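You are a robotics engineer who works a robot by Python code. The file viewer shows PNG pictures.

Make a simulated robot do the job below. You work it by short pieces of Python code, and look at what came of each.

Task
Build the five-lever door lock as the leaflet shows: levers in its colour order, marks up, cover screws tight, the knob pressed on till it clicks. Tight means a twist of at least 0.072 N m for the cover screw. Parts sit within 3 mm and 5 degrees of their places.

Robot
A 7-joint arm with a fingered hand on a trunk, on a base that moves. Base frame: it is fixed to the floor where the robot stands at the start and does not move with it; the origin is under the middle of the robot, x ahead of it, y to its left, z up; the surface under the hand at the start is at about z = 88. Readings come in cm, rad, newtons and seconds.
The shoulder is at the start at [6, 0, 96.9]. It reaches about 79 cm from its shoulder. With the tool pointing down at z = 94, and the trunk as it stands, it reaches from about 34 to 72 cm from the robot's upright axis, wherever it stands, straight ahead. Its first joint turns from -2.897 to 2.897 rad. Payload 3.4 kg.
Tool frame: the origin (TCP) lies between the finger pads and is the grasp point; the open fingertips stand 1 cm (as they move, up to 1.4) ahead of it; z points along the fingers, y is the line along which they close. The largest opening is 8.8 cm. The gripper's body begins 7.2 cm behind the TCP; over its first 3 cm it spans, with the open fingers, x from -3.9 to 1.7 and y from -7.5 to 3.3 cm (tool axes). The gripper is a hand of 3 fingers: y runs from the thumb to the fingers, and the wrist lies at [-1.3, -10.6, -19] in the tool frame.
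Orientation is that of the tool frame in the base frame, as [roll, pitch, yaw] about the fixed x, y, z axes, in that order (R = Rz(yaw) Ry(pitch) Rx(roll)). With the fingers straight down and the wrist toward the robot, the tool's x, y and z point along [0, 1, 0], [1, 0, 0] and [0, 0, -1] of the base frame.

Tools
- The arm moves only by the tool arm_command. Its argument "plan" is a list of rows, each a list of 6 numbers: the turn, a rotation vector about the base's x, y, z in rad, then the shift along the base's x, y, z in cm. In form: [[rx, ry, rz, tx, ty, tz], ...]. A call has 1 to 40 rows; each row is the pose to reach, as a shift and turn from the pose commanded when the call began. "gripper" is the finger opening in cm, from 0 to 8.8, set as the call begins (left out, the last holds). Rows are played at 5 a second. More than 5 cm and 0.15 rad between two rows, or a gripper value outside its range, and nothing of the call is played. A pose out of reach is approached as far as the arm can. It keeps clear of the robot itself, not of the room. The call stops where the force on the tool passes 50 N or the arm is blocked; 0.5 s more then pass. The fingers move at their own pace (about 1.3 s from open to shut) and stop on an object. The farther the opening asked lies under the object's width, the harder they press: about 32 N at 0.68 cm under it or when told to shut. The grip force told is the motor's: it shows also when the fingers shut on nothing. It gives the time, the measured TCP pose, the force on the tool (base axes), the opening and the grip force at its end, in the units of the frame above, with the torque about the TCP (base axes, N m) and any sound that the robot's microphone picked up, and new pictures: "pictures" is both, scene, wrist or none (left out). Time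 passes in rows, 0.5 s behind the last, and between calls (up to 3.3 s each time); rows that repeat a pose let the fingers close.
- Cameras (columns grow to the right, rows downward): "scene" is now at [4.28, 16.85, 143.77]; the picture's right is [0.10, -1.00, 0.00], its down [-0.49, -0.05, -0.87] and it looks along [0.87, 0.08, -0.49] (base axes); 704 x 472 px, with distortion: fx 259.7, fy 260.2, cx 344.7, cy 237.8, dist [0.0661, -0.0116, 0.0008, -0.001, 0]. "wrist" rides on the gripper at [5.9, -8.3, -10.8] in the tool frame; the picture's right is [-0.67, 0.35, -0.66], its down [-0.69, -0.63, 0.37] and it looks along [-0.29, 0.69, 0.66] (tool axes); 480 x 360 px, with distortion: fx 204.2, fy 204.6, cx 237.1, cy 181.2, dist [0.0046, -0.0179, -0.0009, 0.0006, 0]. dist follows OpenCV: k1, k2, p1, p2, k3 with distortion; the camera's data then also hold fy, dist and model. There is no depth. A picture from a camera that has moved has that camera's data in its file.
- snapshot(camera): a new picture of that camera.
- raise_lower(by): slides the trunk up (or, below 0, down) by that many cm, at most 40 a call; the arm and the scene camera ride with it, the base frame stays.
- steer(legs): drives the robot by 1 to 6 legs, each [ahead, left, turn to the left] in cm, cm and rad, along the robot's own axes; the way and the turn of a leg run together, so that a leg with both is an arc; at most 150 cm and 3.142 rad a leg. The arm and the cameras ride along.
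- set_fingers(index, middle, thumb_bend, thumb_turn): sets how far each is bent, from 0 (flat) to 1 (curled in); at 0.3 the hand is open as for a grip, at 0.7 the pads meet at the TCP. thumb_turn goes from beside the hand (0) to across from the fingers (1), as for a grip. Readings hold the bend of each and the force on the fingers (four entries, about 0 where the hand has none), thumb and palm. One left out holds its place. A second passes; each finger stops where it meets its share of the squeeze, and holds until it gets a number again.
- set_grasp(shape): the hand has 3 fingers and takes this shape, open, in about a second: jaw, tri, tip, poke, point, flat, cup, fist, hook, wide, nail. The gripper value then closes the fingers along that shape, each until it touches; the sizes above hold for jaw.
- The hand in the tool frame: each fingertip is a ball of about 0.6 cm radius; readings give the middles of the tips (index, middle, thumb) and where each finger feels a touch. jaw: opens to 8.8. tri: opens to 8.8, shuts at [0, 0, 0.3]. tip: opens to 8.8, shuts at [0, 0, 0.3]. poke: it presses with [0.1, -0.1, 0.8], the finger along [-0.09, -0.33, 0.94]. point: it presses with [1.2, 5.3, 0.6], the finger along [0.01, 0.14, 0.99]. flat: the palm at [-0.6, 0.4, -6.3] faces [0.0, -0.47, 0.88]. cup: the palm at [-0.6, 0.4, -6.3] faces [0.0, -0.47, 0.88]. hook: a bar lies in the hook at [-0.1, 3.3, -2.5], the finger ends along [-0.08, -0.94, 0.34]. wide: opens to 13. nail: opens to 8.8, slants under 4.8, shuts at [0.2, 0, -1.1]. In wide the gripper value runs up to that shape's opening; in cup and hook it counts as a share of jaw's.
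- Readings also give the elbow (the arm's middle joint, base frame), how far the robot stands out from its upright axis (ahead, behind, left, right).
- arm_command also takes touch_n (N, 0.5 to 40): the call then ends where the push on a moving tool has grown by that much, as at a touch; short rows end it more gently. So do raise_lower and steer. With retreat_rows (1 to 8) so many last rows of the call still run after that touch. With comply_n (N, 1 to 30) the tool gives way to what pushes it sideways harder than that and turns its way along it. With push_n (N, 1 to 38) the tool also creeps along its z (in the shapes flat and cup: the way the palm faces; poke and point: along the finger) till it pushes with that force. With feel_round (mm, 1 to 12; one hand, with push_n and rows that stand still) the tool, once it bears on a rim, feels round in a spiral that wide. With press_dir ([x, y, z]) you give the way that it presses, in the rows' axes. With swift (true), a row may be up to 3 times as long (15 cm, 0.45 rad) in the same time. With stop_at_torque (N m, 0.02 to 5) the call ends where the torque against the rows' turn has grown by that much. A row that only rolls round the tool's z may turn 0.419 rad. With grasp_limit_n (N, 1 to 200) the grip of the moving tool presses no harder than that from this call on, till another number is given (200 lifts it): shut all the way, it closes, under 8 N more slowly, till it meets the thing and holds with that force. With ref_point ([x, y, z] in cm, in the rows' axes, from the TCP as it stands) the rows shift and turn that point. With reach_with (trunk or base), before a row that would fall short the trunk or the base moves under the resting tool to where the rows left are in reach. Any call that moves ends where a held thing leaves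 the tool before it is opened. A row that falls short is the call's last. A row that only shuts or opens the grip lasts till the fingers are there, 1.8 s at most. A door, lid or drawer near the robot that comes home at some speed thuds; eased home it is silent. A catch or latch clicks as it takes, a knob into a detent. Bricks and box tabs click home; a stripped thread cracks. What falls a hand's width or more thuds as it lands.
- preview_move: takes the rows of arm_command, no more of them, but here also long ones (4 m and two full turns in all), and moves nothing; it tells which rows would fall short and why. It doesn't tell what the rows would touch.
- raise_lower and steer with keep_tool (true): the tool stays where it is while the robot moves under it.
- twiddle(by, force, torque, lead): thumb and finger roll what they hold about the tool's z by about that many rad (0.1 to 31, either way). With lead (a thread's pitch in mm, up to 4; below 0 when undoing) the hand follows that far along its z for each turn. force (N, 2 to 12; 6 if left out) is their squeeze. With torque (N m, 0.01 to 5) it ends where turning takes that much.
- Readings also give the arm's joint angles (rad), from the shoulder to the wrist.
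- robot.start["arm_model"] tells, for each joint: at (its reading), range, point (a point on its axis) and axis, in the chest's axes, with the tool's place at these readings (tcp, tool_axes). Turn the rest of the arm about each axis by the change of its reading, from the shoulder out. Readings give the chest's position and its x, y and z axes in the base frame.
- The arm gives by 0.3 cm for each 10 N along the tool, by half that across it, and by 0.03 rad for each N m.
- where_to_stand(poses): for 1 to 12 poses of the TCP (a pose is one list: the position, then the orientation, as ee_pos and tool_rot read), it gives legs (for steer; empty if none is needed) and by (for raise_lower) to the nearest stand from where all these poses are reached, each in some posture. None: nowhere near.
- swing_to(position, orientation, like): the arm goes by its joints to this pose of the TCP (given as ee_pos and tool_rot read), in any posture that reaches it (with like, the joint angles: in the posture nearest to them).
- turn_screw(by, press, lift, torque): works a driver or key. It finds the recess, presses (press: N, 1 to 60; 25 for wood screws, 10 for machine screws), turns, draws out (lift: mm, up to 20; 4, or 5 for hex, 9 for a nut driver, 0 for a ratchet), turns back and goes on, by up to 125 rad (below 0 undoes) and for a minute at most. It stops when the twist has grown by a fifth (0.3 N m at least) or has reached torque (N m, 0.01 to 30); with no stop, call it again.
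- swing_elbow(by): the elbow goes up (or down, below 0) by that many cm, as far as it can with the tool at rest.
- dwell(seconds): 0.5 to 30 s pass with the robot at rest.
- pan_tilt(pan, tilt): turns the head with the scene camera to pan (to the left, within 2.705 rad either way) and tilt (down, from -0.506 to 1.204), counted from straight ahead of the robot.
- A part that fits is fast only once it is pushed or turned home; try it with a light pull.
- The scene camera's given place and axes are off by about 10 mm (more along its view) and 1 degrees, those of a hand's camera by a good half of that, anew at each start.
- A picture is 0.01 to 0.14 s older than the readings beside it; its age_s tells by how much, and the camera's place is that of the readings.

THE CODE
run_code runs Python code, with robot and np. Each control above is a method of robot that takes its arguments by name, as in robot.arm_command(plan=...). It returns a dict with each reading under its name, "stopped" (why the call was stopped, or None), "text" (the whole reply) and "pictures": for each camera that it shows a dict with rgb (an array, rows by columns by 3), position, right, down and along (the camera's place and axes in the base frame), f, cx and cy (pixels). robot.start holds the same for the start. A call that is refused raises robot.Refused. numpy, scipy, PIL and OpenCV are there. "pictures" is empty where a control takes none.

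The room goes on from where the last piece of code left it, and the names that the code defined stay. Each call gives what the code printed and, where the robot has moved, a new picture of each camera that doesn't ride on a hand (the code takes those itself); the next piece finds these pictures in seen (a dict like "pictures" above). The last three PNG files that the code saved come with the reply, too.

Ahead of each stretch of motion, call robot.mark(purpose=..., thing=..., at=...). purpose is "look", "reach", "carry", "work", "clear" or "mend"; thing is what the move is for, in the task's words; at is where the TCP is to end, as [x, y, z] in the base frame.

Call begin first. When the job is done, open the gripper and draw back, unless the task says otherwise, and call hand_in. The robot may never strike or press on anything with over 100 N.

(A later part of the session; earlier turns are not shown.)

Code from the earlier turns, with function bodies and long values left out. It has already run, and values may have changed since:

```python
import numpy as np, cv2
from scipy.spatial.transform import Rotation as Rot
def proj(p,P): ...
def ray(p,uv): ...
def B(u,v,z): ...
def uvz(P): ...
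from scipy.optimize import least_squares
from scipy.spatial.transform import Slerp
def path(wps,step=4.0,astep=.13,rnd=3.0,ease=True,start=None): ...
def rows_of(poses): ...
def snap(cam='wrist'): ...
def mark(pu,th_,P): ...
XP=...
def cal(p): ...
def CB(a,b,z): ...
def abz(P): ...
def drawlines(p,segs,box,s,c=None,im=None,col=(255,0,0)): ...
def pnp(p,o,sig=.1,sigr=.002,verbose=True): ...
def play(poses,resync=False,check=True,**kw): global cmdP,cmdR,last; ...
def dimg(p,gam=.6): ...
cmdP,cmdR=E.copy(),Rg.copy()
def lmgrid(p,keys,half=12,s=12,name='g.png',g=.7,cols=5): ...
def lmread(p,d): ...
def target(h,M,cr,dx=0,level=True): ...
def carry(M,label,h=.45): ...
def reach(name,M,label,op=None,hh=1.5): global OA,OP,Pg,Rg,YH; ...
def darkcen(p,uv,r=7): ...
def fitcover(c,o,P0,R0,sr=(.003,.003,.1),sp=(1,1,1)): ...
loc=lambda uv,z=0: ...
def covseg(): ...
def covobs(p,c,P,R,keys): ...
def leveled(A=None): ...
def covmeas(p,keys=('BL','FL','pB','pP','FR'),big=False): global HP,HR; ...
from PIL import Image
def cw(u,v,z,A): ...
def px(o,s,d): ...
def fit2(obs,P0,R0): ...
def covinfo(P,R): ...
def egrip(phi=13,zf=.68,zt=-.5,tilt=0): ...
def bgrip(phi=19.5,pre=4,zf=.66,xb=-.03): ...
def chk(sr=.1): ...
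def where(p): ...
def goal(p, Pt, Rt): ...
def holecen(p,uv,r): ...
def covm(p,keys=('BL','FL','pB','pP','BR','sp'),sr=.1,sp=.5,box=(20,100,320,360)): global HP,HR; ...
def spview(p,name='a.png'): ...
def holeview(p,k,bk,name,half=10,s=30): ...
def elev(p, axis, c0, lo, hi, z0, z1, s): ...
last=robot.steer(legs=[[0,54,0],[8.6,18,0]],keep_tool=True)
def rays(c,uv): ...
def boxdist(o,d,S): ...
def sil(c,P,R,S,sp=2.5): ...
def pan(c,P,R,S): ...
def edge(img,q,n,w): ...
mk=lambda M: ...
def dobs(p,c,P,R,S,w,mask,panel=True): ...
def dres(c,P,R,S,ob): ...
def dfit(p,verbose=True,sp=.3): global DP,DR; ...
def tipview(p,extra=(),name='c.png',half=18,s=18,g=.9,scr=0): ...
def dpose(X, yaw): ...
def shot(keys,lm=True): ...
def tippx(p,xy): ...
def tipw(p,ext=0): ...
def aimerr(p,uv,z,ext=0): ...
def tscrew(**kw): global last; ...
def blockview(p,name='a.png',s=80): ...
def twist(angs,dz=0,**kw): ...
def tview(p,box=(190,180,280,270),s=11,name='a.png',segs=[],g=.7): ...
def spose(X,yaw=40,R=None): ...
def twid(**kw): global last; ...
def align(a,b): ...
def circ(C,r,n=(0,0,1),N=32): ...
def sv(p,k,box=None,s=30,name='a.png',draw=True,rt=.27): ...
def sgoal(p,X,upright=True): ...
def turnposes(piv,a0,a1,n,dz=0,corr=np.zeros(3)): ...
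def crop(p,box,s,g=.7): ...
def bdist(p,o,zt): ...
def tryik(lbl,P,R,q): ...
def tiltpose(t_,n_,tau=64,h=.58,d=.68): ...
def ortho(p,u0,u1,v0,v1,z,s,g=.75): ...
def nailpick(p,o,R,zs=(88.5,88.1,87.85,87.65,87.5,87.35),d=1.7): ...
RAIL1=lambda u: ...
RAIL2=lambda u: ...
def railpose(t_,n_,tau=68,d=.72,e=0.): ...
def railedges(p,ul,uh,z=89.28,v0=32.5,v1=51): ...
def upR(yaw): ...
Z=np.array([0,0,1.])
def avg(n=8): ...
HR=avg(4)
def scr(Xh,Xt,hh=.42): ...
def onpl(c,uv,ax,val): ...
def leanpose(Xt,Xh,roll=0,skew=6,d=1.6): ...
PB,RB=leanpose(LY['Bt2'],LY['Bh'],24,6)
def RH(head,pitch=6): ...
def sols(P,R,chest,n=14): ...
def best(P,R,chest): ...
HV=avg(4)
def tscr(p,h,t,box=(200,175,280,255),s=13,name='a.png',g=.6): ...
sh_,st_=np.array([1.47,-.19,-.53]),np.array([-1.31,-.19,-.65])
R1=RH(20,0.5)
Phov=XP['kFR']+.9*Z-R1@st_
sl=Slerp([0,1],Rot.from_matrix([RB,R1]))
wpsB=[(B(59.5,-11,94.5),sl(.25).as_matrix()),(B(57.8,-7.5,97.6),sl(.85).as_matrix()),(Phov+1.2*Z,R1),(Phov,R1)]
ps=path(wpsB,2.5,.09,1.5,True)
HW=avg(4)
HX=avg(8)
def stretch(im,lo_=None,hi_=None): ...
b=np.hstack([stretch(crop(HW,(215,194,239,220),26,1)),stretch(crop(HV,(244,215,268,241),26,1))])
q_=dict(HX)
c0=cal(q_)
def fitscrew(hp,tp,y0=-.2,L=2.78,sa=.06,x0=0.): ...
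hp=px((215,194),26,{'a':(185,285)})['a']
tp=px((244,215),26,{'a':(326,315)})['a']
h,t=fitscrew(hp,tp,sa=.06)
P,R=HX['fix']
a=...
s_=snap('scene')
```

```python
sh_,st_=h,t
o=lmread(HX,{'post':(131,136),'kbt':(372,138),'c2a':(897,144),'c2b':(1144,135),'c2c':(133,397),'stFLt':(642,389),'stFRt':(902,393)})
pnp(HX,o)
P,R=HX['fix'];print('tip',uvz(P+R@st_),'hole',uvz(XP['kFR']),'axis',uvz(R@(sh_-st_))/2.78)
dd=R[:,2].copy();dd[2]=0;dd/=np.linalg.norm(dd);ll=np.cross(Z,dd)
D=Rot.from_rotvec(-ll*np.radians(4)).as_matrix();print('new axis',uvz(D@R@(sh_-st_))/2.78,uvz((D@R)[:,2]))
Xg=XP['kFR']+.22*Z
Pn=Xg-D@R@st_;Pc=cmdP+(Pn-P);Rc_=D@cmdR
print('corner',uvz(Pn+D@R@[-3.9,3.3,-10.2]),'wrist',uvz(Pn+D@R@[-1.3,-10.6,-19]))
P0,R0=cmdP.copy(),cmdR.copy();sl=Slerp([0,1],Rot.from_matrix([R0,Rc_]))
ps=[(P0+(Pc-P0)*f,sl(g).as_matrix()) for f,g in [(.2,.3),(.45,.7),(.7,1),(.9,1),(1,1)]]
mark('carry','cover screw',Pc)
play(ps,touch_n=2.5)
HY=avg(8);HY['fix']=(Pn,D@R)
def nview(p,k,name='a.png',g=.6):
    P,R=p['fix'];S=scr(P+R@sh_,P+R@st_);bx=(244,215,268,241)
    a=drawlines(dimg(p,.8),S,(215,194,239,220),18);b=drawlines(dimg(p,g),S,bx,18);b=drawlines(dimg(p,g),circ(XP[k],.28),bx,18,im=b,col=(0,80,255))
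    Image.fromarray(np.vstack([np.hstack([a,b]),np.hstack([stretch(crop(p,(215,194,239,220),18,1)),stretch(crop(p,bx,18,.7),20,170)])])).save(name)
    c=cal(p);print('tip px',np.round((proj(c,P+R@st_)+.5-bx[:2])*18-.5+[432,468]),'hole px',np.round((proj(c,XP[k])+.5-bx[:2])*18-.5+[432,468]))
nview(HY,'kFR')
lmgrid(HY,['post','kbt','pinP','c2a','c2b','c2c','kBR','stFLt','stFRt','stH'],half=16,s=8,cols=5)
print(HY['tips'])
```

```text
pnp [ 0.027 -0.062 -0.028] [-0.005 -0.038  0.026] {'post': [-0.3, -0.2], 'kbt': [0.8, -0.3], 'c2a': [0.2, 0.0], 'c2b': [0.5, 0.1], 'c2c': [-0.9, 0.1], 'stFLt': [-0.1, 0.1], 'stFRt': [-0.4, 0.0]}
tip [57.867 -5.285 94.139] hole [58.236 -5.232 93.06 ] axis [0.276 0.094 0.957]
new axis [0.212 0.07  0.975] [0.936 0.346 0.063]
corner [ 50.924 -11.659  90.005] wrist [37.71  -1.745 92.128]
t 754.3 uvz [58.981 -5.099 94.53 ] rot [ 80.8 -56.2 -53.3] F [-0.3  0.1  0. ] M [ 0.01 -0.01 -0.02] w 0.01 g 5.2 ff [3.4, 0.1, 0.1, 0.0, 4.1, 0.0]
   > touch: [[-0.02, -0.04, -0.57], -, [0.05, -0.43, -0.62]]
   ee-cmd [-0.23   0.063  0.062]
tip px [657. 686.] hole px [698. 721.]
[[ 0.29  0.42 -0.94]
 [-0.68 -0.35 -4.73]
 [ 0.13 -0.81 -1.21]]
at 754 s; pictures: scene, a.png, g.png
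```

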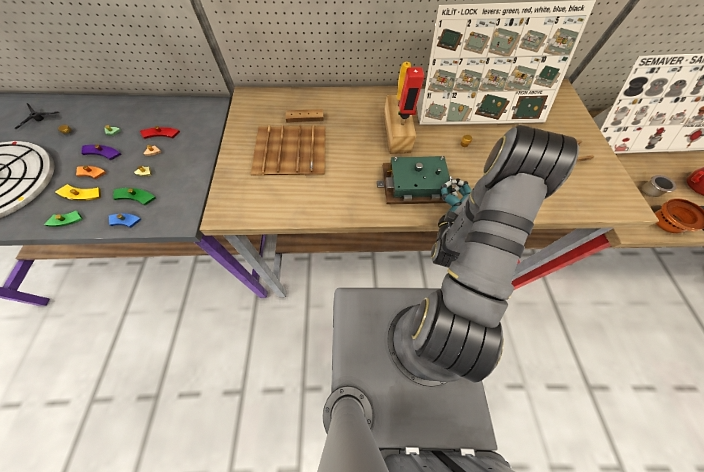

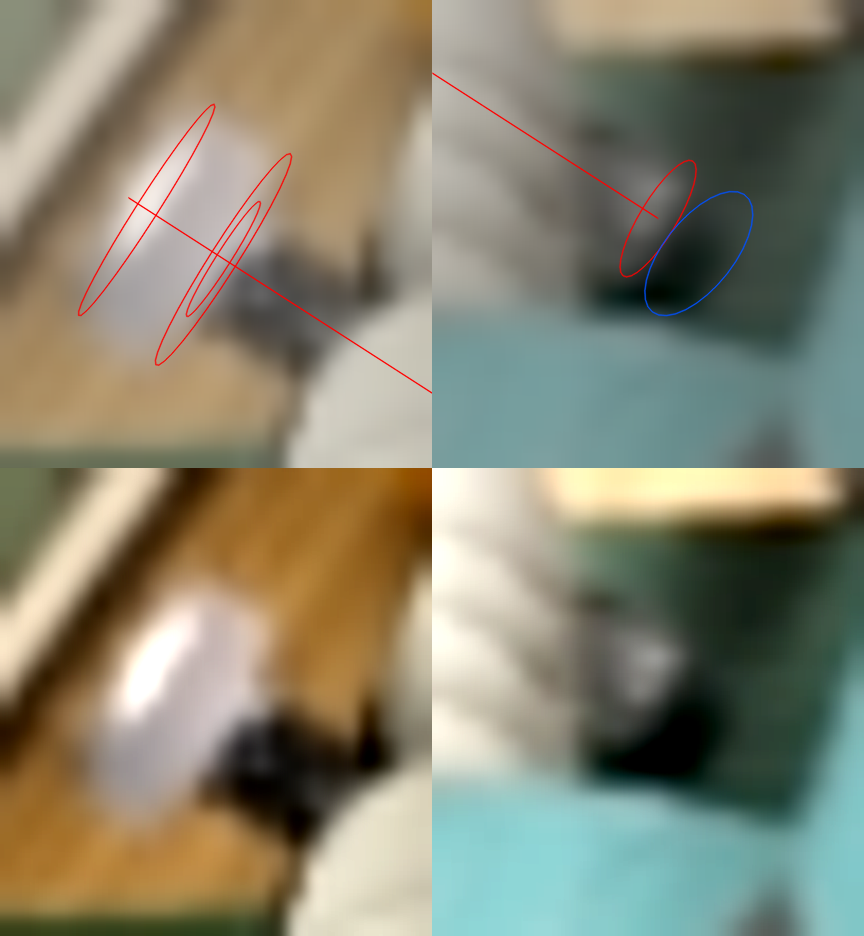

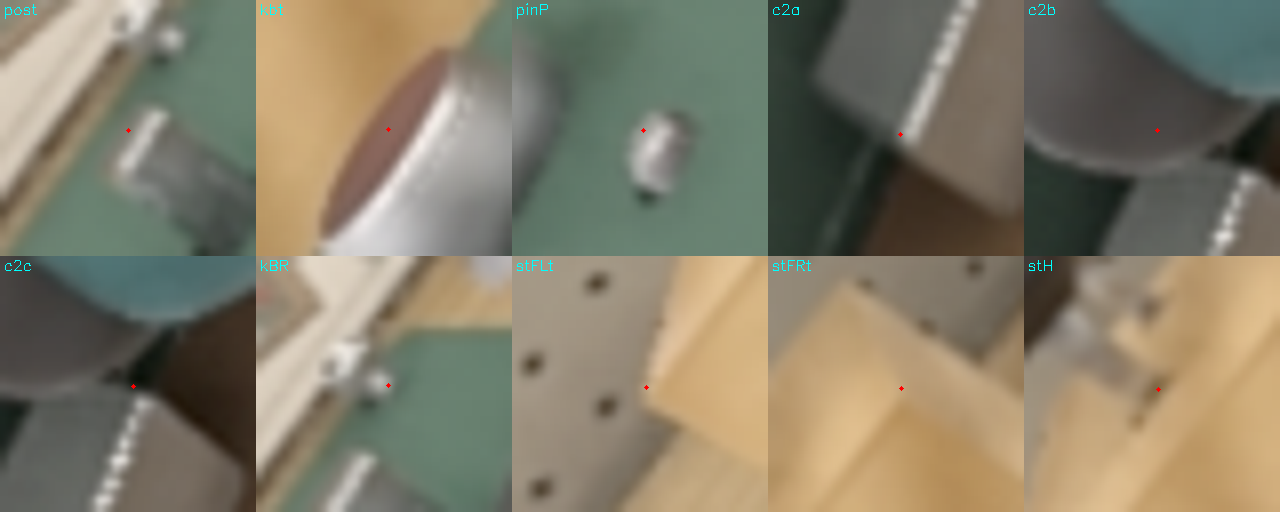

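```python
o=lmread(HY,{'post':(135,139),'kbt':(387,145),'c2a':(903,146),'c2c':(143,395),'stFLt':(645,402),'stFRt':(905,397)})
pnp(HY,o)
print(abz(XP['cBL']),abz(XP['caseFR']),abz(XP['kFR']))
A_,B_=6.0,7.9
cov=[(CB(-A_,-B_,93.06),CB(A_,-B_,93.06)),(CB(-A_,-B_,93.06),CB(-A_,B_,93.06)),(CB(A_,-B_,93.06),CB(A_,B_,93.06))]
cov=[(a+(b-a)*i/6,a+(b-a)*(i+1)/6) for a,b in cov for i in range(6)]
P,R=HY['fix']
S=cov+circ(XP['kFR'],.28)+circ(XP['kBR'],.28)+circ(XP['kbt'],.95)+circ(P+R@st_,.25,R@(sh_-st_))
Image.fromarray(drawlines(dimg(HY,.6),S,(190,195,300,305),10)).save('a.png')
Image.fromarray(drawlines(dimg(HR,.7),cov+circ(XP['kFR'],.28),(40,110,240,220),7)).save('b.png')
Image.fromarray(np.hstack([stretch(crop(HY,(244,215,268,241),26,1),10,120),stretch(crop(HX,(244,215,268,241),26,1),10,120)])).save('c.png')
print(uvz(P+R@st_-XP['kFR']))
np.set_printoptions(linewidth=200);print(HY['rgb'][220:236,250:266,1])
```

```text
pnp [ 0.125 -0.083  0.096] [-0.02  -0.066  0.051] {'post': [-0.5, 0.2], 'kbt': [0.4, -0.3], 'c2a': [0.7, -0.1], 'c2c': [-0.5, 0.1], 'stFLt': [0.0, -0.1], 'stFRt': [-0.6, 0.2]}
[ 6.099  7.98  93.06 ] [-5.996 -7.803 92.83 ] [-4.894 -6.875 93.06 ]
[ 0.003 -0.041  0.291]
[[ 81  78  69  61  54  48  41  34  28  24  21  19  18  18  20  26]
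 [ 71  66  54  50  49  46  40  32  27  23  20  18  18  19  23  30]
 [ 76  58  39  32  38  43  39  31  26  22  20  18  19  22  29  36]
 [ 86  66  47  41  43  44  42  34  25  22  20  18  20  24  32  39]
 [ 77  62  49  46  54  59  55  40  27  23  21  22  24  28  34  40]
 [ 66  59  46  44  53  70  76  52  28  23  22  24  26  30  36  39]
 [ 57  57  45  40  51  63  60  37  21  22  26  28  32  35  38  40]
 [ 65  58  44  36  45  60  45  22  15  18  24  30  33  34  37  40]
 [ 77  68  50  37  35  34  24  11   9  13  21  30  33  35  35  38]
 [ 75  64  41  35  33  24  13   5   6  11  20  29  31  32  34  42]
 [ 71  62  34  20  17  10   4   4   6  13  24  29  31  33  35  50]
 [ 75  68  38  15   8   3   1   3   8  20  29  32  33  34  39  60]
 [ 95  84  60  42  35  32  27  19  19  24  28  30  31  32  41  66]
 [106 103  99  97  94  88  79  60  46  38  34  32  32  33  51  79]
 [113 112 109 106 107 105 100  89  81  75  70  58  49  49  65  90]
 [114 113 110 106 103 100  96  94  91  88  86  81  77  76  84  96]]
at 754 s; pictures: a.png, b.png, c.png
```

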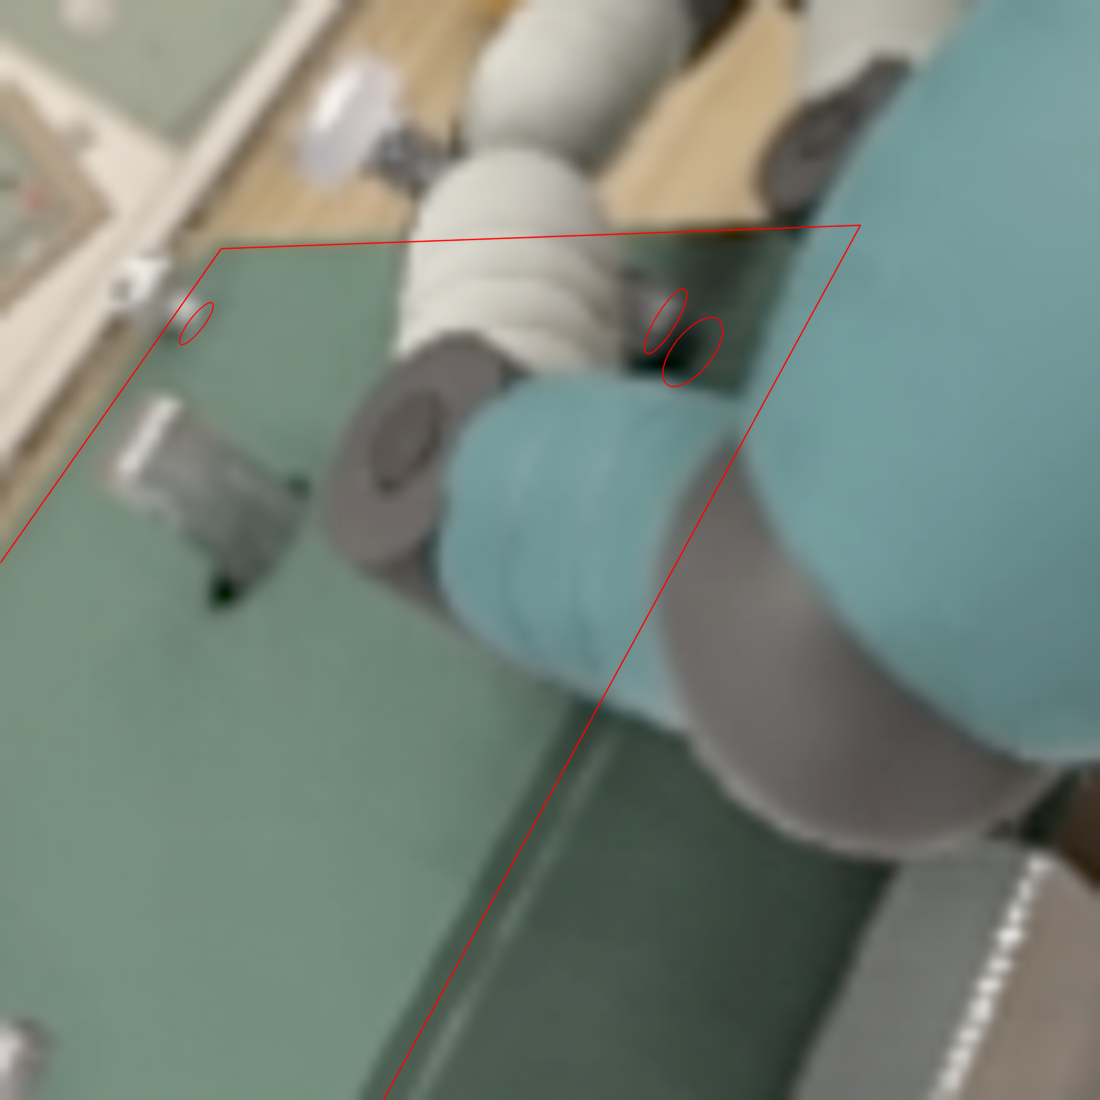

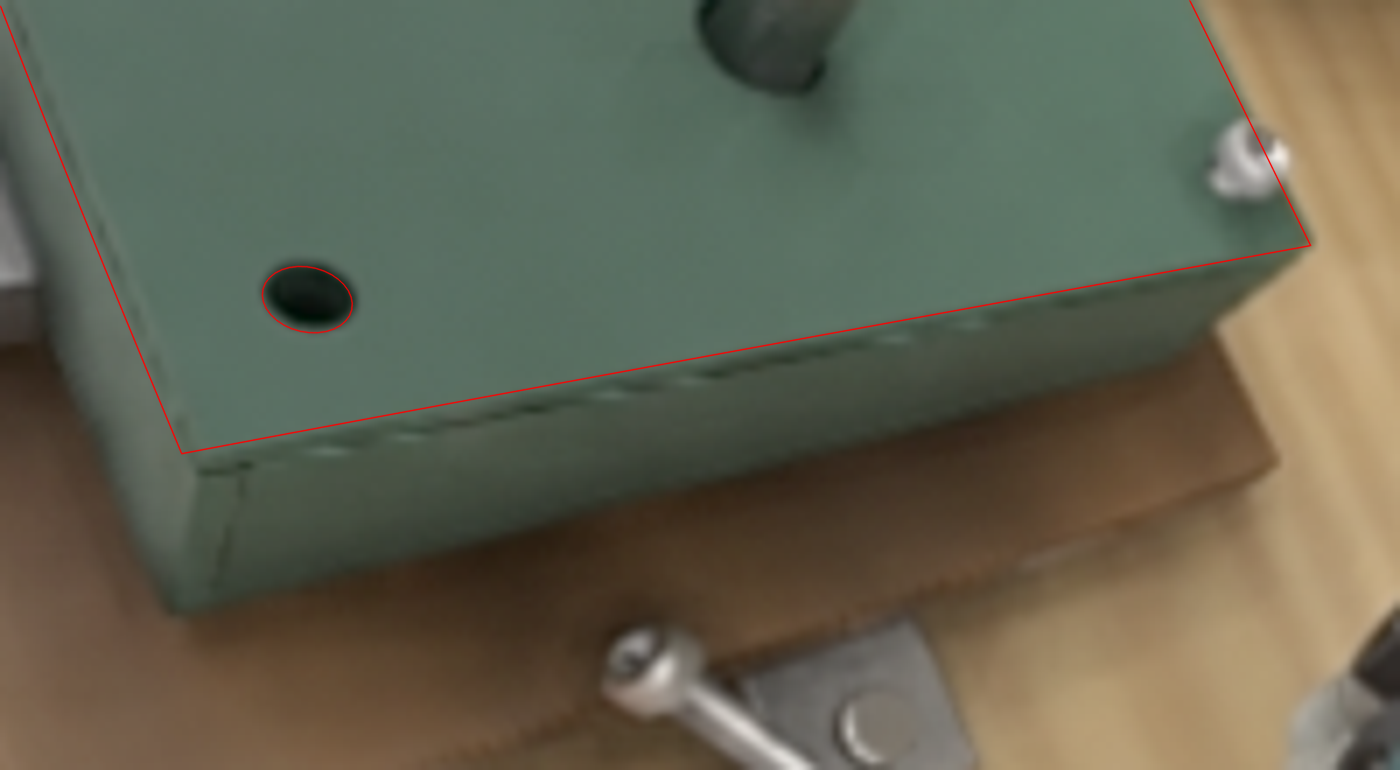

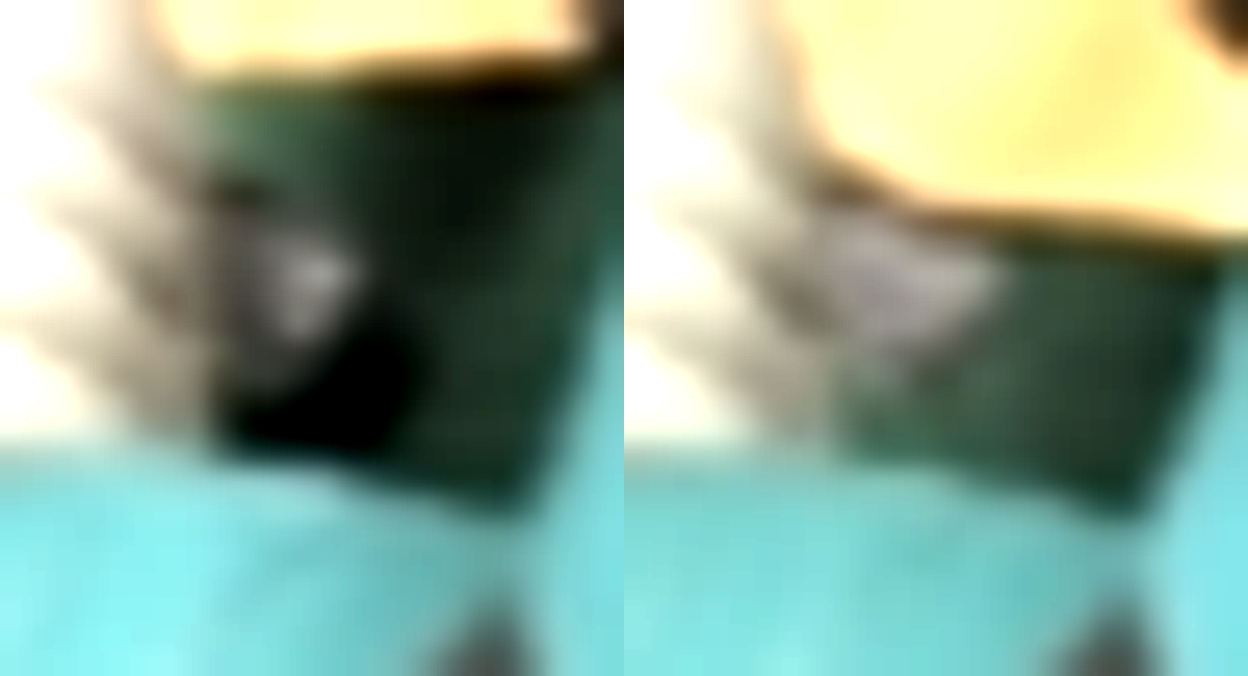

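```python
o2={k:o[k] for k in ('post','kbt','c2a')};o2['kFR']=np.array([256.4,230.6])
pnp(HY,o2,sigr=.004)
P,R=HY['fix'];c=cal(HY)
tp=np.array([255.9,226.9]);h,t=fitscrew(hp,tp,sa=.05);sh_,st_=h,t
def holeoff(p,hpx,k):
    c=cal(p);P,R=p['fix'];C=np.array(c['position']);r_=ray(c,np.array(hpx,float));H=C+r_*((XP[k]-C)@r_)
    vf=r_.copy();vf[2]=0;vf/=np.linalg.norm(vf);vl=np.cross(Z,vf);d=H-(P+R@st_)
    print('hole-tip: fwd %.2f left %.2f up %.2f ; elev %.0f'%(d@vf,d@vl,d[2],np.degrees(np.arcsin(-r_[2]))));return d,vf,vl
d,vf,vl=holeoff(HY,(256.4,230.6),'kFR')
P1=cmdP.copy();dl=vl*(d@vl)
ps=[(P1+dl*.6-.02*Z,cmdR),(P1+dl-.05*Z,cmdR)]
play(ps,touch_n=2.0)
HZ=avg(8);HZ['fix']=(P+cmdP-P1,R)
nview(HZ,'kFR');print(HZ['rgb'][220:236,250:266,1])
lmgrid(HZ,['post','kbt','pinP','c2a','kBR'],half=16,s=8,cols=5)
```

```text
pnp [ 0.035 -0.117  0.114] [ 0.025 -0.004  0.016] {'post': [-0.9, 0.6], 'kbt': [0.2, -0.1], 'c2a': [-0.3, -0.1], 'kFR': [1.6, -0.4]}
h [ 1.44 -0.19 -0.13] t [-1.23 -0.21 -0.9 ] L 2.78 tilt z 16.0 y 0.3 [ 0.1  0.  -0.  -0.1  0.1 -0.   0.1]
hole-tip: fwd 0.07 left 0.17 up -0.24 ; elev 27
t 755.1 uvz [59.096 -5.018 94.44 ] rot [ 80.6 -56.2 -53.3] F [ 0.2 -0.2 -0.2] M [-0.01  0.03  0.01] w 0.01 g 5.2 ff [3.4, 0.1, 0.1, 0.1, 4.1, 0.0]
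   > touch: [[0.08, 0.02, -0.6], -, [0.0, -0.4, -0.59]]
   ee-cmd [-0.165 -0.016  0.022]
tip px [654. 690.] hole px [711. 707.]
[[ 81  74  58  47  39  33  28  24  21  20  19  18  21  28  38  42]
 [ 71  64  51  44  38  30  26  22  20  20  18  18  21  29  37  40]
 [ 75  56  38  35  37  33  28  23  21  22  22  24  27  33  39  41]
 [ 85  64  44  37  39  39  35  24  17  21  28  31  33  35  38  41]
 [ 76  59  43  39  49  56  52  34  15  18  30  34  34  34  37  40]
 [ 64  57  44  40  48  65  74  50  20  19  30  33  32  32  35  36]
 [ 56  55  41  37  47  59  57  36  18  23  31  32  32  32  32  32]
 [ 65  57  42  32  42  57  43  22  21  28  31  31  32  31  30  32]
 [ 77  68  48  36  32  33  23  17  22  28  30  30  30  30  28  33]
 [ 74  66  40  33  32  25  21  21  26  28  30  29  30  29  27  42]
 [ 71  64  34  20  20  20  21  24  27  28  30  30  30  27  30  61]
 [ 75  71  40  15  15  18  19  22  26  29  30  30  28  26  39  76]
 [ 94  86  61  40  36  34  32  28  26  29  30  29  27  24  43  81]
 [103 102  97  94  91  86  78  60  48  41  36  31  25  27  59  98]
 [110 109 106 104 103 102  97  87  79  75  70  56  44  47  74 107]
 [112 110 107 104 101  97  93  91  90  88  86  79  74  76  93 110]]
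at 755 s; pictures: scene, a.png, g.png
```

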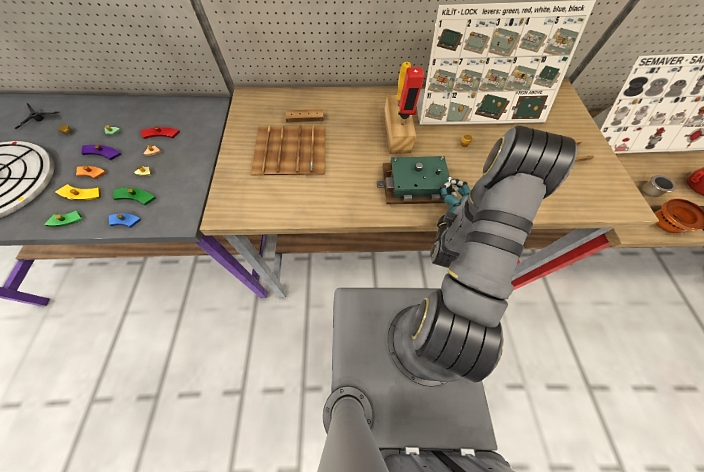

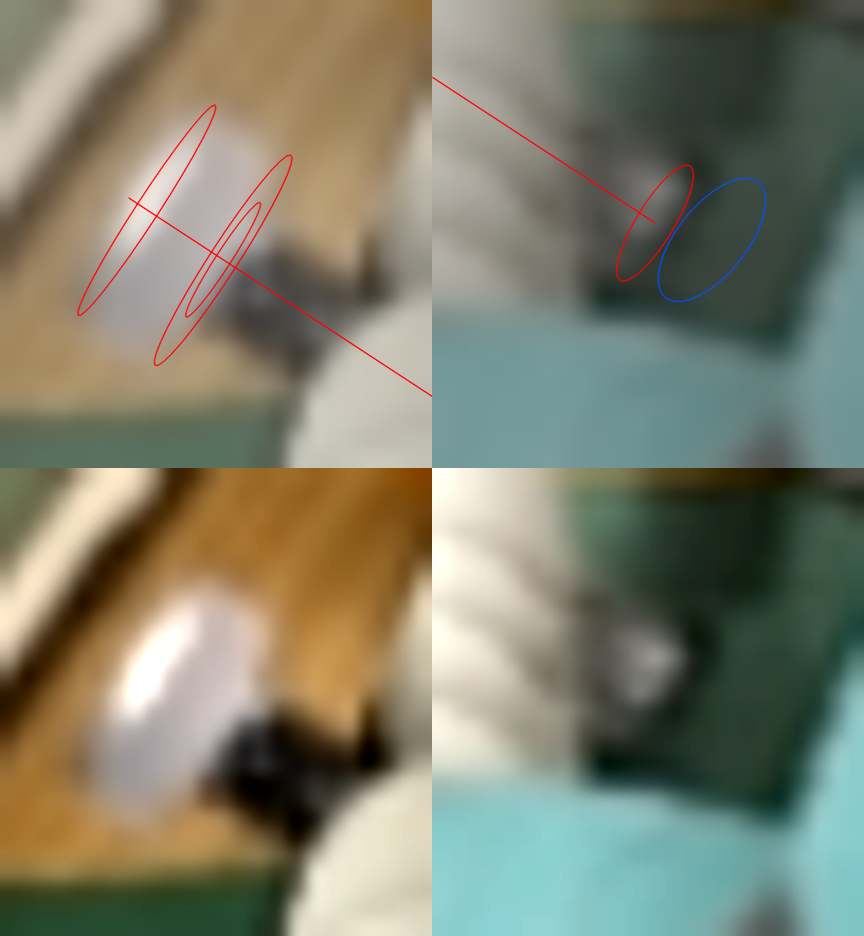

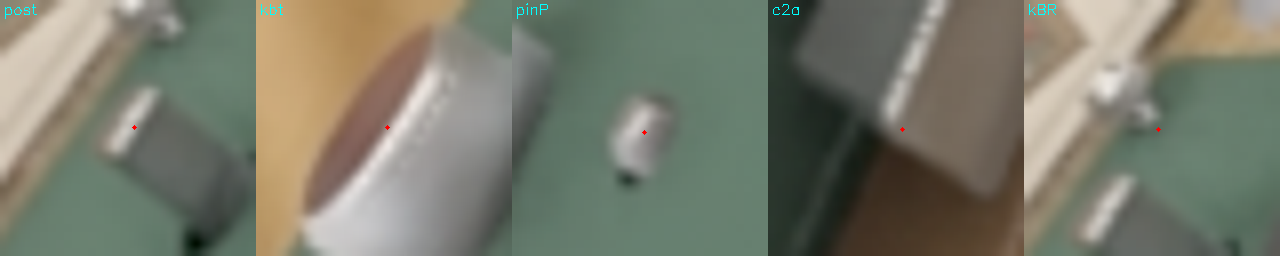

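```python
P1=cmdP.copy()
ps=[(P1+f*vf-b*dd-z*Z,cmdR) for f,b,z in [(.04,0,.03),(.08,0,.07),(.09,0,.12),(.09,.01,.17),(.09,.025,.22)]]
play(ps,touch_n=1.3)
IA=avg(8);IA['fix']=(HZ['fix'][0]-.12*Z+cmdP-P1,HZ['fix'][1])
nview(IA,'kFR');print(IA['rgb'][220:236,250:266,1])
lmgrid(IA,['post','kbt','pinP','c2a','kBR'],half=16,s=8,cols=5);print(IA['tips'])
```

```text
t 756.3 uvz [59.138 -5.127 94.34 ] rot [ 80.6 -56.2 -53.3] F [ 0.7 -0.4  1. ] M [0.01 0.01 0.  ] w 0.01 g 4.9 ff [3.7, 0.0, 0.1, 0.1, 4.2, 0.0]
   > touch: [[-0.03, -0.02, -0.53], -, [0.02, -0.36, -0.65]]
   ee-cmd [-0.186 -0.089  0.142]
tip px [654. 690.] hole px [653. 662.]
[[ 81  70  50  34  26  20  17  17  15  16  18  23  29  35  40  43]
 [ 70  61  43  34  26  20  16  14  16  18  23  27  31  34  38  40]
 [ 75  52  32  28  29  28  22  13  12  21  30  32  34  36  38  39]
 [ 84  58  36  31  38  43  32  14   5  15  28  33  34  36  39  37]
 [ 74  56  38  37  50  56  49  29  13  21  32  34  33  35  38  33]
 [ 63  53  39  33  41  55  66  47  24  25  31  32  32  34  36  31]
 [ 54  49  35  29  42  54  52  35  25  29  32  33  32  33  31  27]
 [ 62  51  37  29  35  49  40  24  26  31  32  33  33  30  27  30]
 [ 74  60  40  31  32  32  25  25  32  34  34  34  32  29  26  39]
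 [ 72  64  38  33  34  27  27  31  35  34  34  33  31  26  25  43]
 [ 68  61  32  18  21  22  26  31  33  35  34  32  29  26  30  61]
 [ 70  61  32  13  15  20  24  30  34  34  34  32  28  26  39  76]
 [ 86  74  53  39  34  34  34  33  34  34  32  30  27  26  44  82]
 [ 95  94  92  91  87  83  76  61  50  44  39  32  27  30  60  98]
 [102 102 102 100  98  97  93  85  78  74  68  58  49  47  74 108]
 [104 104 103  99  96  94  90  88  87  86  83  78  73  75  92 110]]
[[ 0.29  0.42 -0.94]
 [-0.68 -0.35 -4.73]
 [ 0.13 -0.81 -1.21]]
at 756 s; pictures: scene, a.png, g.png
```

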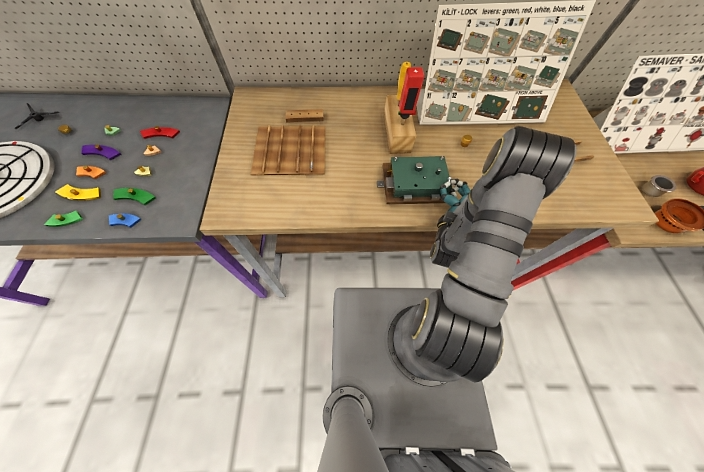

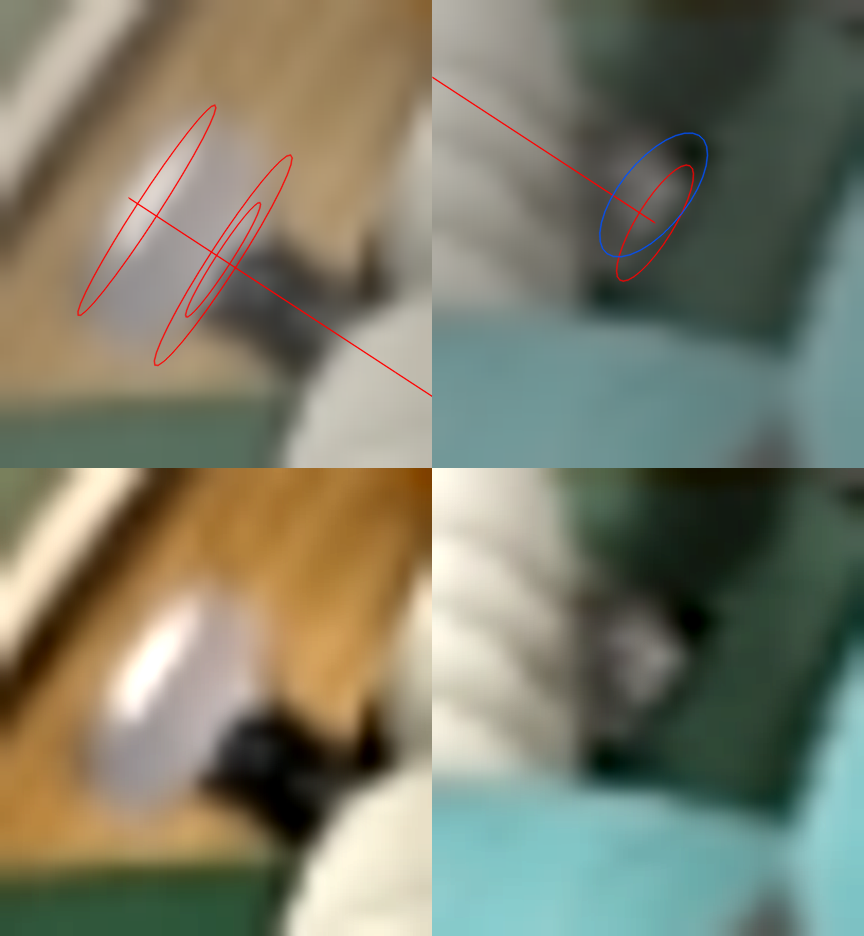

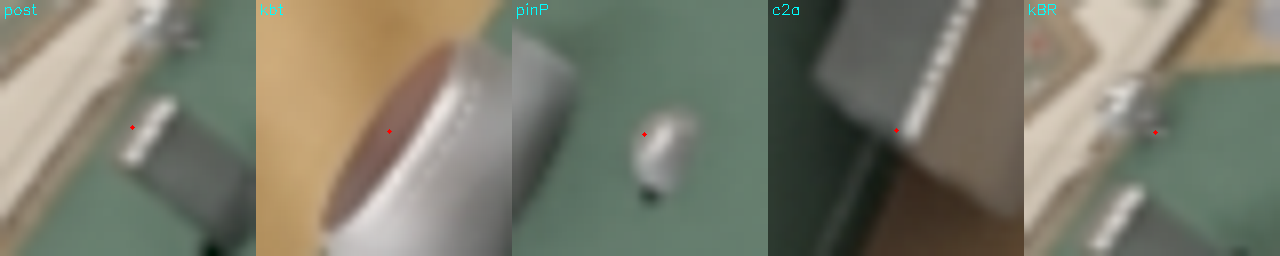

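```python
def track(ref,p,keys,half=9,verbose=True):
    g0=cv2.cvtColor(ref['rgb'],cv2.COLOR_RGB2GRAY).astype(np.float32);g1=cv2.cvtColor(p['rgb'],cv2.COLOR_RGB2GRAY).astype(np.float32)
    c0_=cal(ref);c1=cal(p);obs={}
    for k in keys:
        a=proj(c0_,XP[k]);b=proj(c1,XP[k])
        if min(a[0],a[1],b[0],b[1])<half+6 or max(a[0],b[0])>474-half or max(a[1],b[1])>354-half: continue
        T=cv2.getRectSubPix(g0,(2*half+1,2*half+1),tuple(map(float,a)));S=cv2.getRectSubPix(g1,(2*half+11,2*half+11),tuple(map(float,b)))
        T=cv2.resize(T,None,fx=6,fy=6,interpolation=cv2.INTER_CUBIC);S=cv2.resize(S,None,fx=6,fy=6,interpolation=cv2.INTER_CUBIC)
        M=cv2.matchTemplate(S,T,cv2.TM_CCOEFF_NORMED);_,mx,_,ml=cv2.minMaxLoc(M)
        if mx>.85: obs[k]=b+np.array(ml)/6-5
    P0,R0=p['fix']
    def mk(x):
        q=dict(p);q['fix']=(P0+x[:3],Rot.from_rotvec(x[3:]).as_matrix()@R0);return q
    X=np.array([XP[k] for k in obs]);uv=np.array(list(obs.values()))
    s=least_squares(lambda x:np.r_[((proj(cal(mk(x)),X)-uv)/.2).ravel(),x[:3]/.2,x[3:]/.003],np.zeros(6),loss='soft_l1',f_scale=1.5)
    p['fix']=mk(s.x)['fix']
    if verbose: print('track n',len(obs),'rms %.2f'%(np.sqrt(np.mean(s.fun[:-6]**2))*.2),'moved from ref',uvz(p['fix'][0]-ref['fix'][0]),'rot',np.round(np.degrees(uvz(Rot.from_matrix(p['fix'][1]@ref['fix'][1].T).as_rotvec())),2))
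TK=['post','kbt','pinP','c2a','kBR','stH','dtop','pTL','pBL','kpB','kBL','c1a','kFL']+[k for k in XP if k.startswith('lf')][::2]
track(HY,HZ,TK);track(HY,IA,TK)
d0,_,_=holeoff(HY,(256.4,230.6),'kFR');Hh=HY['fix'][0]+HY['fix'][1]@st_+d0
for p in (HY,HZ,IA):
    P,R=p['fix'];d=Hh-(P+R@st_);print('fwd %.2f left %.2f up %.2f'%(d@vf,d@vl,d[2]),proj(cal(p),Hh),uvz(p['cmd'][0]-P))
```

```text
track n 26 rms 0.19 moved from ref [ 0.008  0.112 -0.2  ] rot [0.06 0.02 0.  ]
track n 25 rms 0.95 moved from ref [ 0.074  0.078 -0.295] rot [0.06 0.06 0.05]
hole-tip: fwd 0.07 left 0.17 up -0.24 ; elev 27
fwd 0.07 left 0.17 up -0.24 [256.4 230.6] [ 0.194  0.054 -0.176]
fwd 0.10 left 0.06 up -0.04 [255.233 227.48 ] [ 0.239  0.102 -0.026]
fwd 0.03 left 0.07 up 0.05 [254.526 227.125] [ 0.234  0.1   -0.152]
at 756 s; pictures: none, as the robot has not moved
```

```python
for p in (HY,HZ,IA):
    g=cv2.cvtColor(p['rgb'],cv2.COLOR_RGB2GRAY).astype(np.float32)
    # front top edge of cover (rows 270..300), right edge (cols 214..228 and 254..264)
    xs=[]
    for y in range(270,300):
        x0=int(round(246-(y-266)*.545));seg=g[y,x0-5:x0+4];dg=-np.diff(seg);i=np.argmax(dg);w=dg[max(i-1,0):i+2];xs.append(x0-5+.5+np.sum(w*np.arange(max(i-1,0),max(i-1,0)+len(w)))/w.sum()+(y-266)*.545)
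    r=p['rgb'][:,:,0].astype(np.float32);ys=[]
    for x in range(254,263):
        seg=r[209:222,x];dg=-np.diff(seg);i=np.argmax(dg);w=dg[i-1:i+2];ys.append(209+.5+np.sum(w*np.arange(i-1,i+2))/w.sum())
    c=cal(p);e1=proj(c,np.array([CB(-5.9,b,93.06) for b in (-5,-2)]));e2=proj(c,np.array([CB(a,-7.9,93.06) for a in (-5,-2)]))
    print('front edge x@266 %.2f model %.2f ; right edge y@258 %.2f model %.2f'%(np.median(xs),e1[0,0]+(266-e1[0,1])*(e1[1,0]-e1[0,0])/(e1[1,1]-e1[0,1]),np.median(ys),e2[0,1]+(258-e2[0,0])*(e2[1,1]-e2[0,1])/(e2[1,0]-e2[0,0])))
Image.fromarray(np.hstack([stretch(crop(p,(246,210,268,238),22,1),0,90) for p in (HY,HZ,IA)])).save('a.png')
Image.fromarray(np.hstack([crop(p,(195,205,275,300),6,.6) for p in (HY,HZ,IA)])).save('b.png')
```

```text
front edge x@266 246.12 model 247.26 ; right edge y@258 216.78 model 218.16
front edge x@266 242.58 model 243.96 ; right edge y@258 214.18 model 215.20
front edge x@266 241.79 model 242.98 ; right edge y@258 213.29 model 214.75
at 756 s; pictures: a.png, b.png
```

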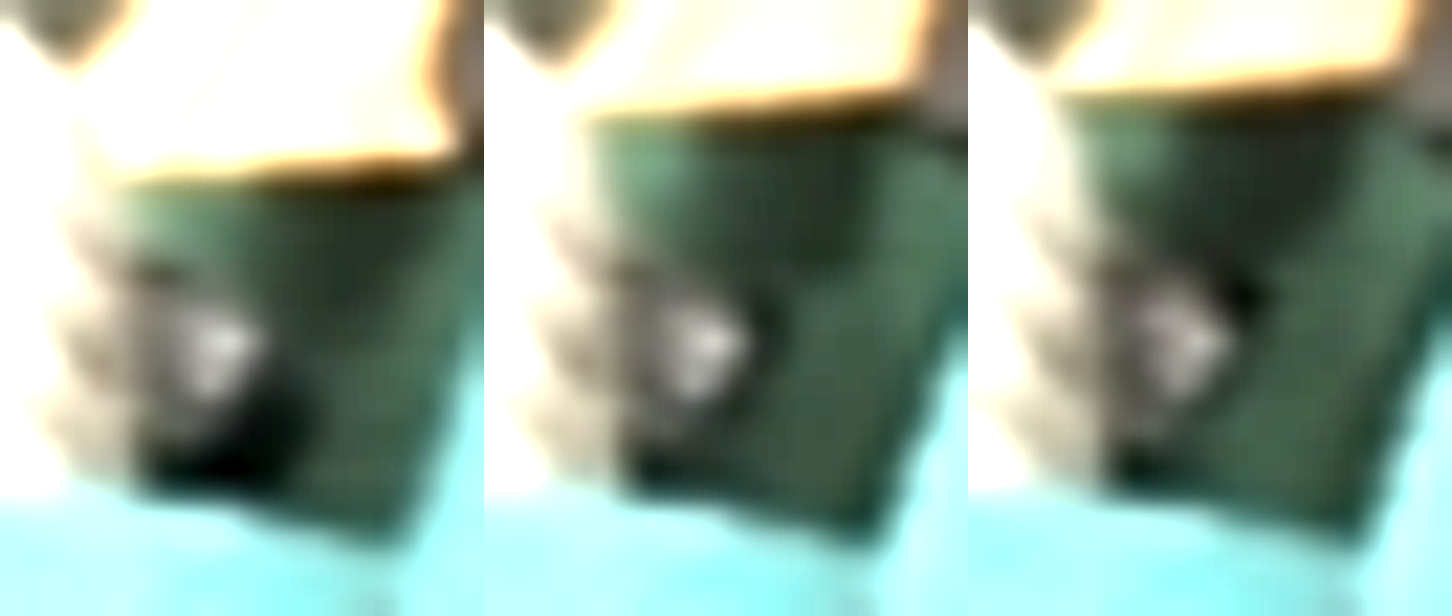

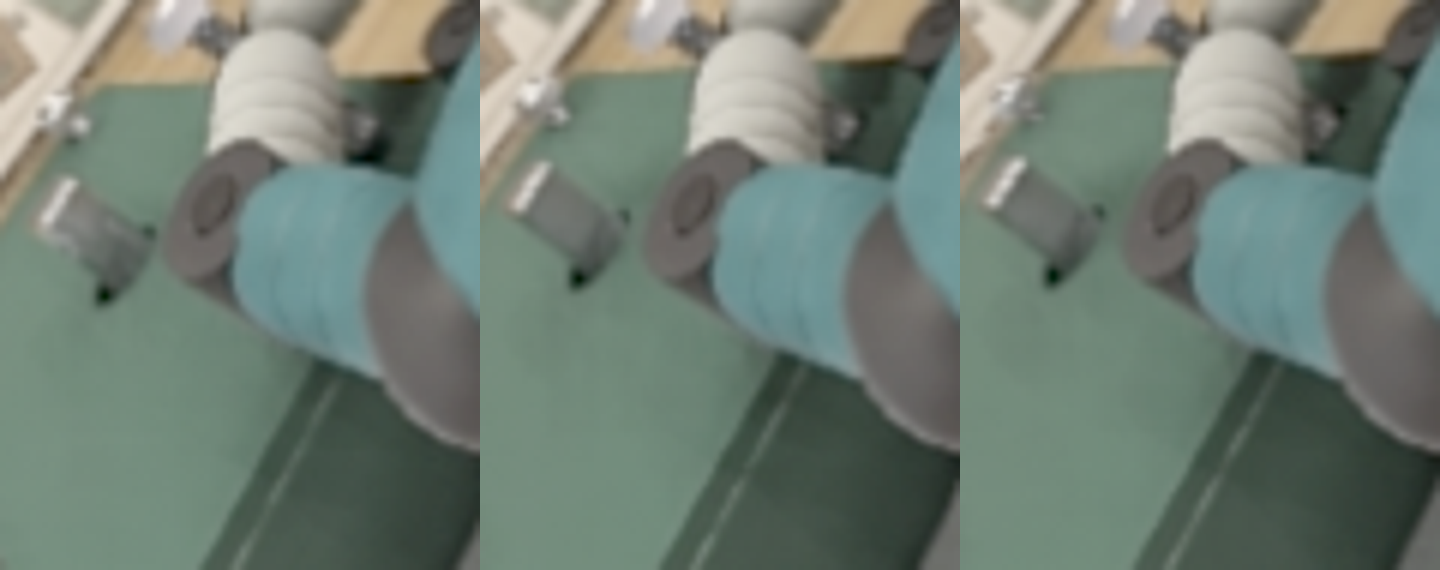

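```python
TK=['post','kbt','pinP','c2a','kBR','stH','dtop','pTL','pBL']+[k for k in XP if k.startswith('lf')][::3]
def edges(p):
    g=cv2.cvtColor(p['rgb'],cv2.COLOR_RGB2GRAY).astype(np.float32);c=cal(p)
    e1=proj(c,np.array([CB(-5.9,b,93.06) for b in (-5,-2)]));xm=e1[0,0]+(266-e1[0,1])*(e1[1,0]-e1[0,0])/(e1[1,1]-e1[0,1]);xs=[]
    for y in range(274,300):
        x0=int(round(xm-1.2-(y-266)*.545));seg=g[y,x0-4:x0+4];dg=-np.diff(seg);i=np.argmax(dg);w=dg[max(i-1,0):i+2];xs.append(x0-4+.5+np.sum(w*np.arange(max(i-1,0),max(i-1,0)+len(w)))/w.sum()+(y-266)*.545)
    return np.median(xs),xm
def step_view(ref,prev,P1,name='a.png'):
    p=avg(8);p['fix']=(prev['fix'][0]+cmdP-P1,prev['fix'][1]);track(ref,p,TK)
    P,R=p['fix'];d=Hh-(P+R@st_);print('hole-tip fwd %.2f left %.2f up %.2f'%(d@vf,d@vl,d[2]),'hole px',proj(cal(p),Hh),'edge',np.round(edges(p),1));print(p['tips'][[0,2]].tolist())
    rows=[]
    for q in (prev,p):
        Pq,Rq=q['fix'];S=scr(Pq+Rq@sh_,Pq+Rq@st_)
        a=drawlines(dimg(q,.8),S,(212,190,240,218),18);b=drawlines(dimg(q,.6),circ(Hh,.28),(240,210,268,238),18,col=(0,80,255))
        rows.append(np.hstack([a,b,stretch(crop(q,(240,210,268,238),18,1),0,110)]))
    Image.fromarray(np.vstack(rows)).save(name);return p
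P1=cmdP.copy()
ps=[(P1+f*vf+l*vl-z*Z,cmdR) for f,l,z in [(.04,.03,0),(.09,.06,.02),(.13,.08,.05),(.15,.08,.08)]]
play(ps,touch_n=1.3)
IB=step_view(HY,IA,P1)
```

```text
t 758.0 uvz [59.282 -5.    94.26 ] rot [ 80.6 -56.2 -53.3] F [-0.1 -0.2 -0.7] M [0.01 0.01 0.  ] w 0.01 g 5.1 ff [3.7, 0.4, 0.0, 0.0, 4.0, 0.0]
   > touch: [[-0.12, -0.01, -0.61], [-1.29, 0.82, -2.43], [-0.01, -0.48, -0.75]]
   > stopped in row 4: the force on the tool changed by as much as was asked
   ee-cmd [-0.042  0.038  0.062]
track n 20 rms 0.30 moved from ref [ 0.218  0.22  -0.417] rot [0.03 0.07 0.02]
hole-tip fwd -0.06 left -0.11 up 0.17 hole px [255.43  224.357] edge [241.  242.3]
[[0.29, 0.42, -0.94], [0.08, -0.74, -1.18]]
at 758 s; pictures: scene, a.png
```

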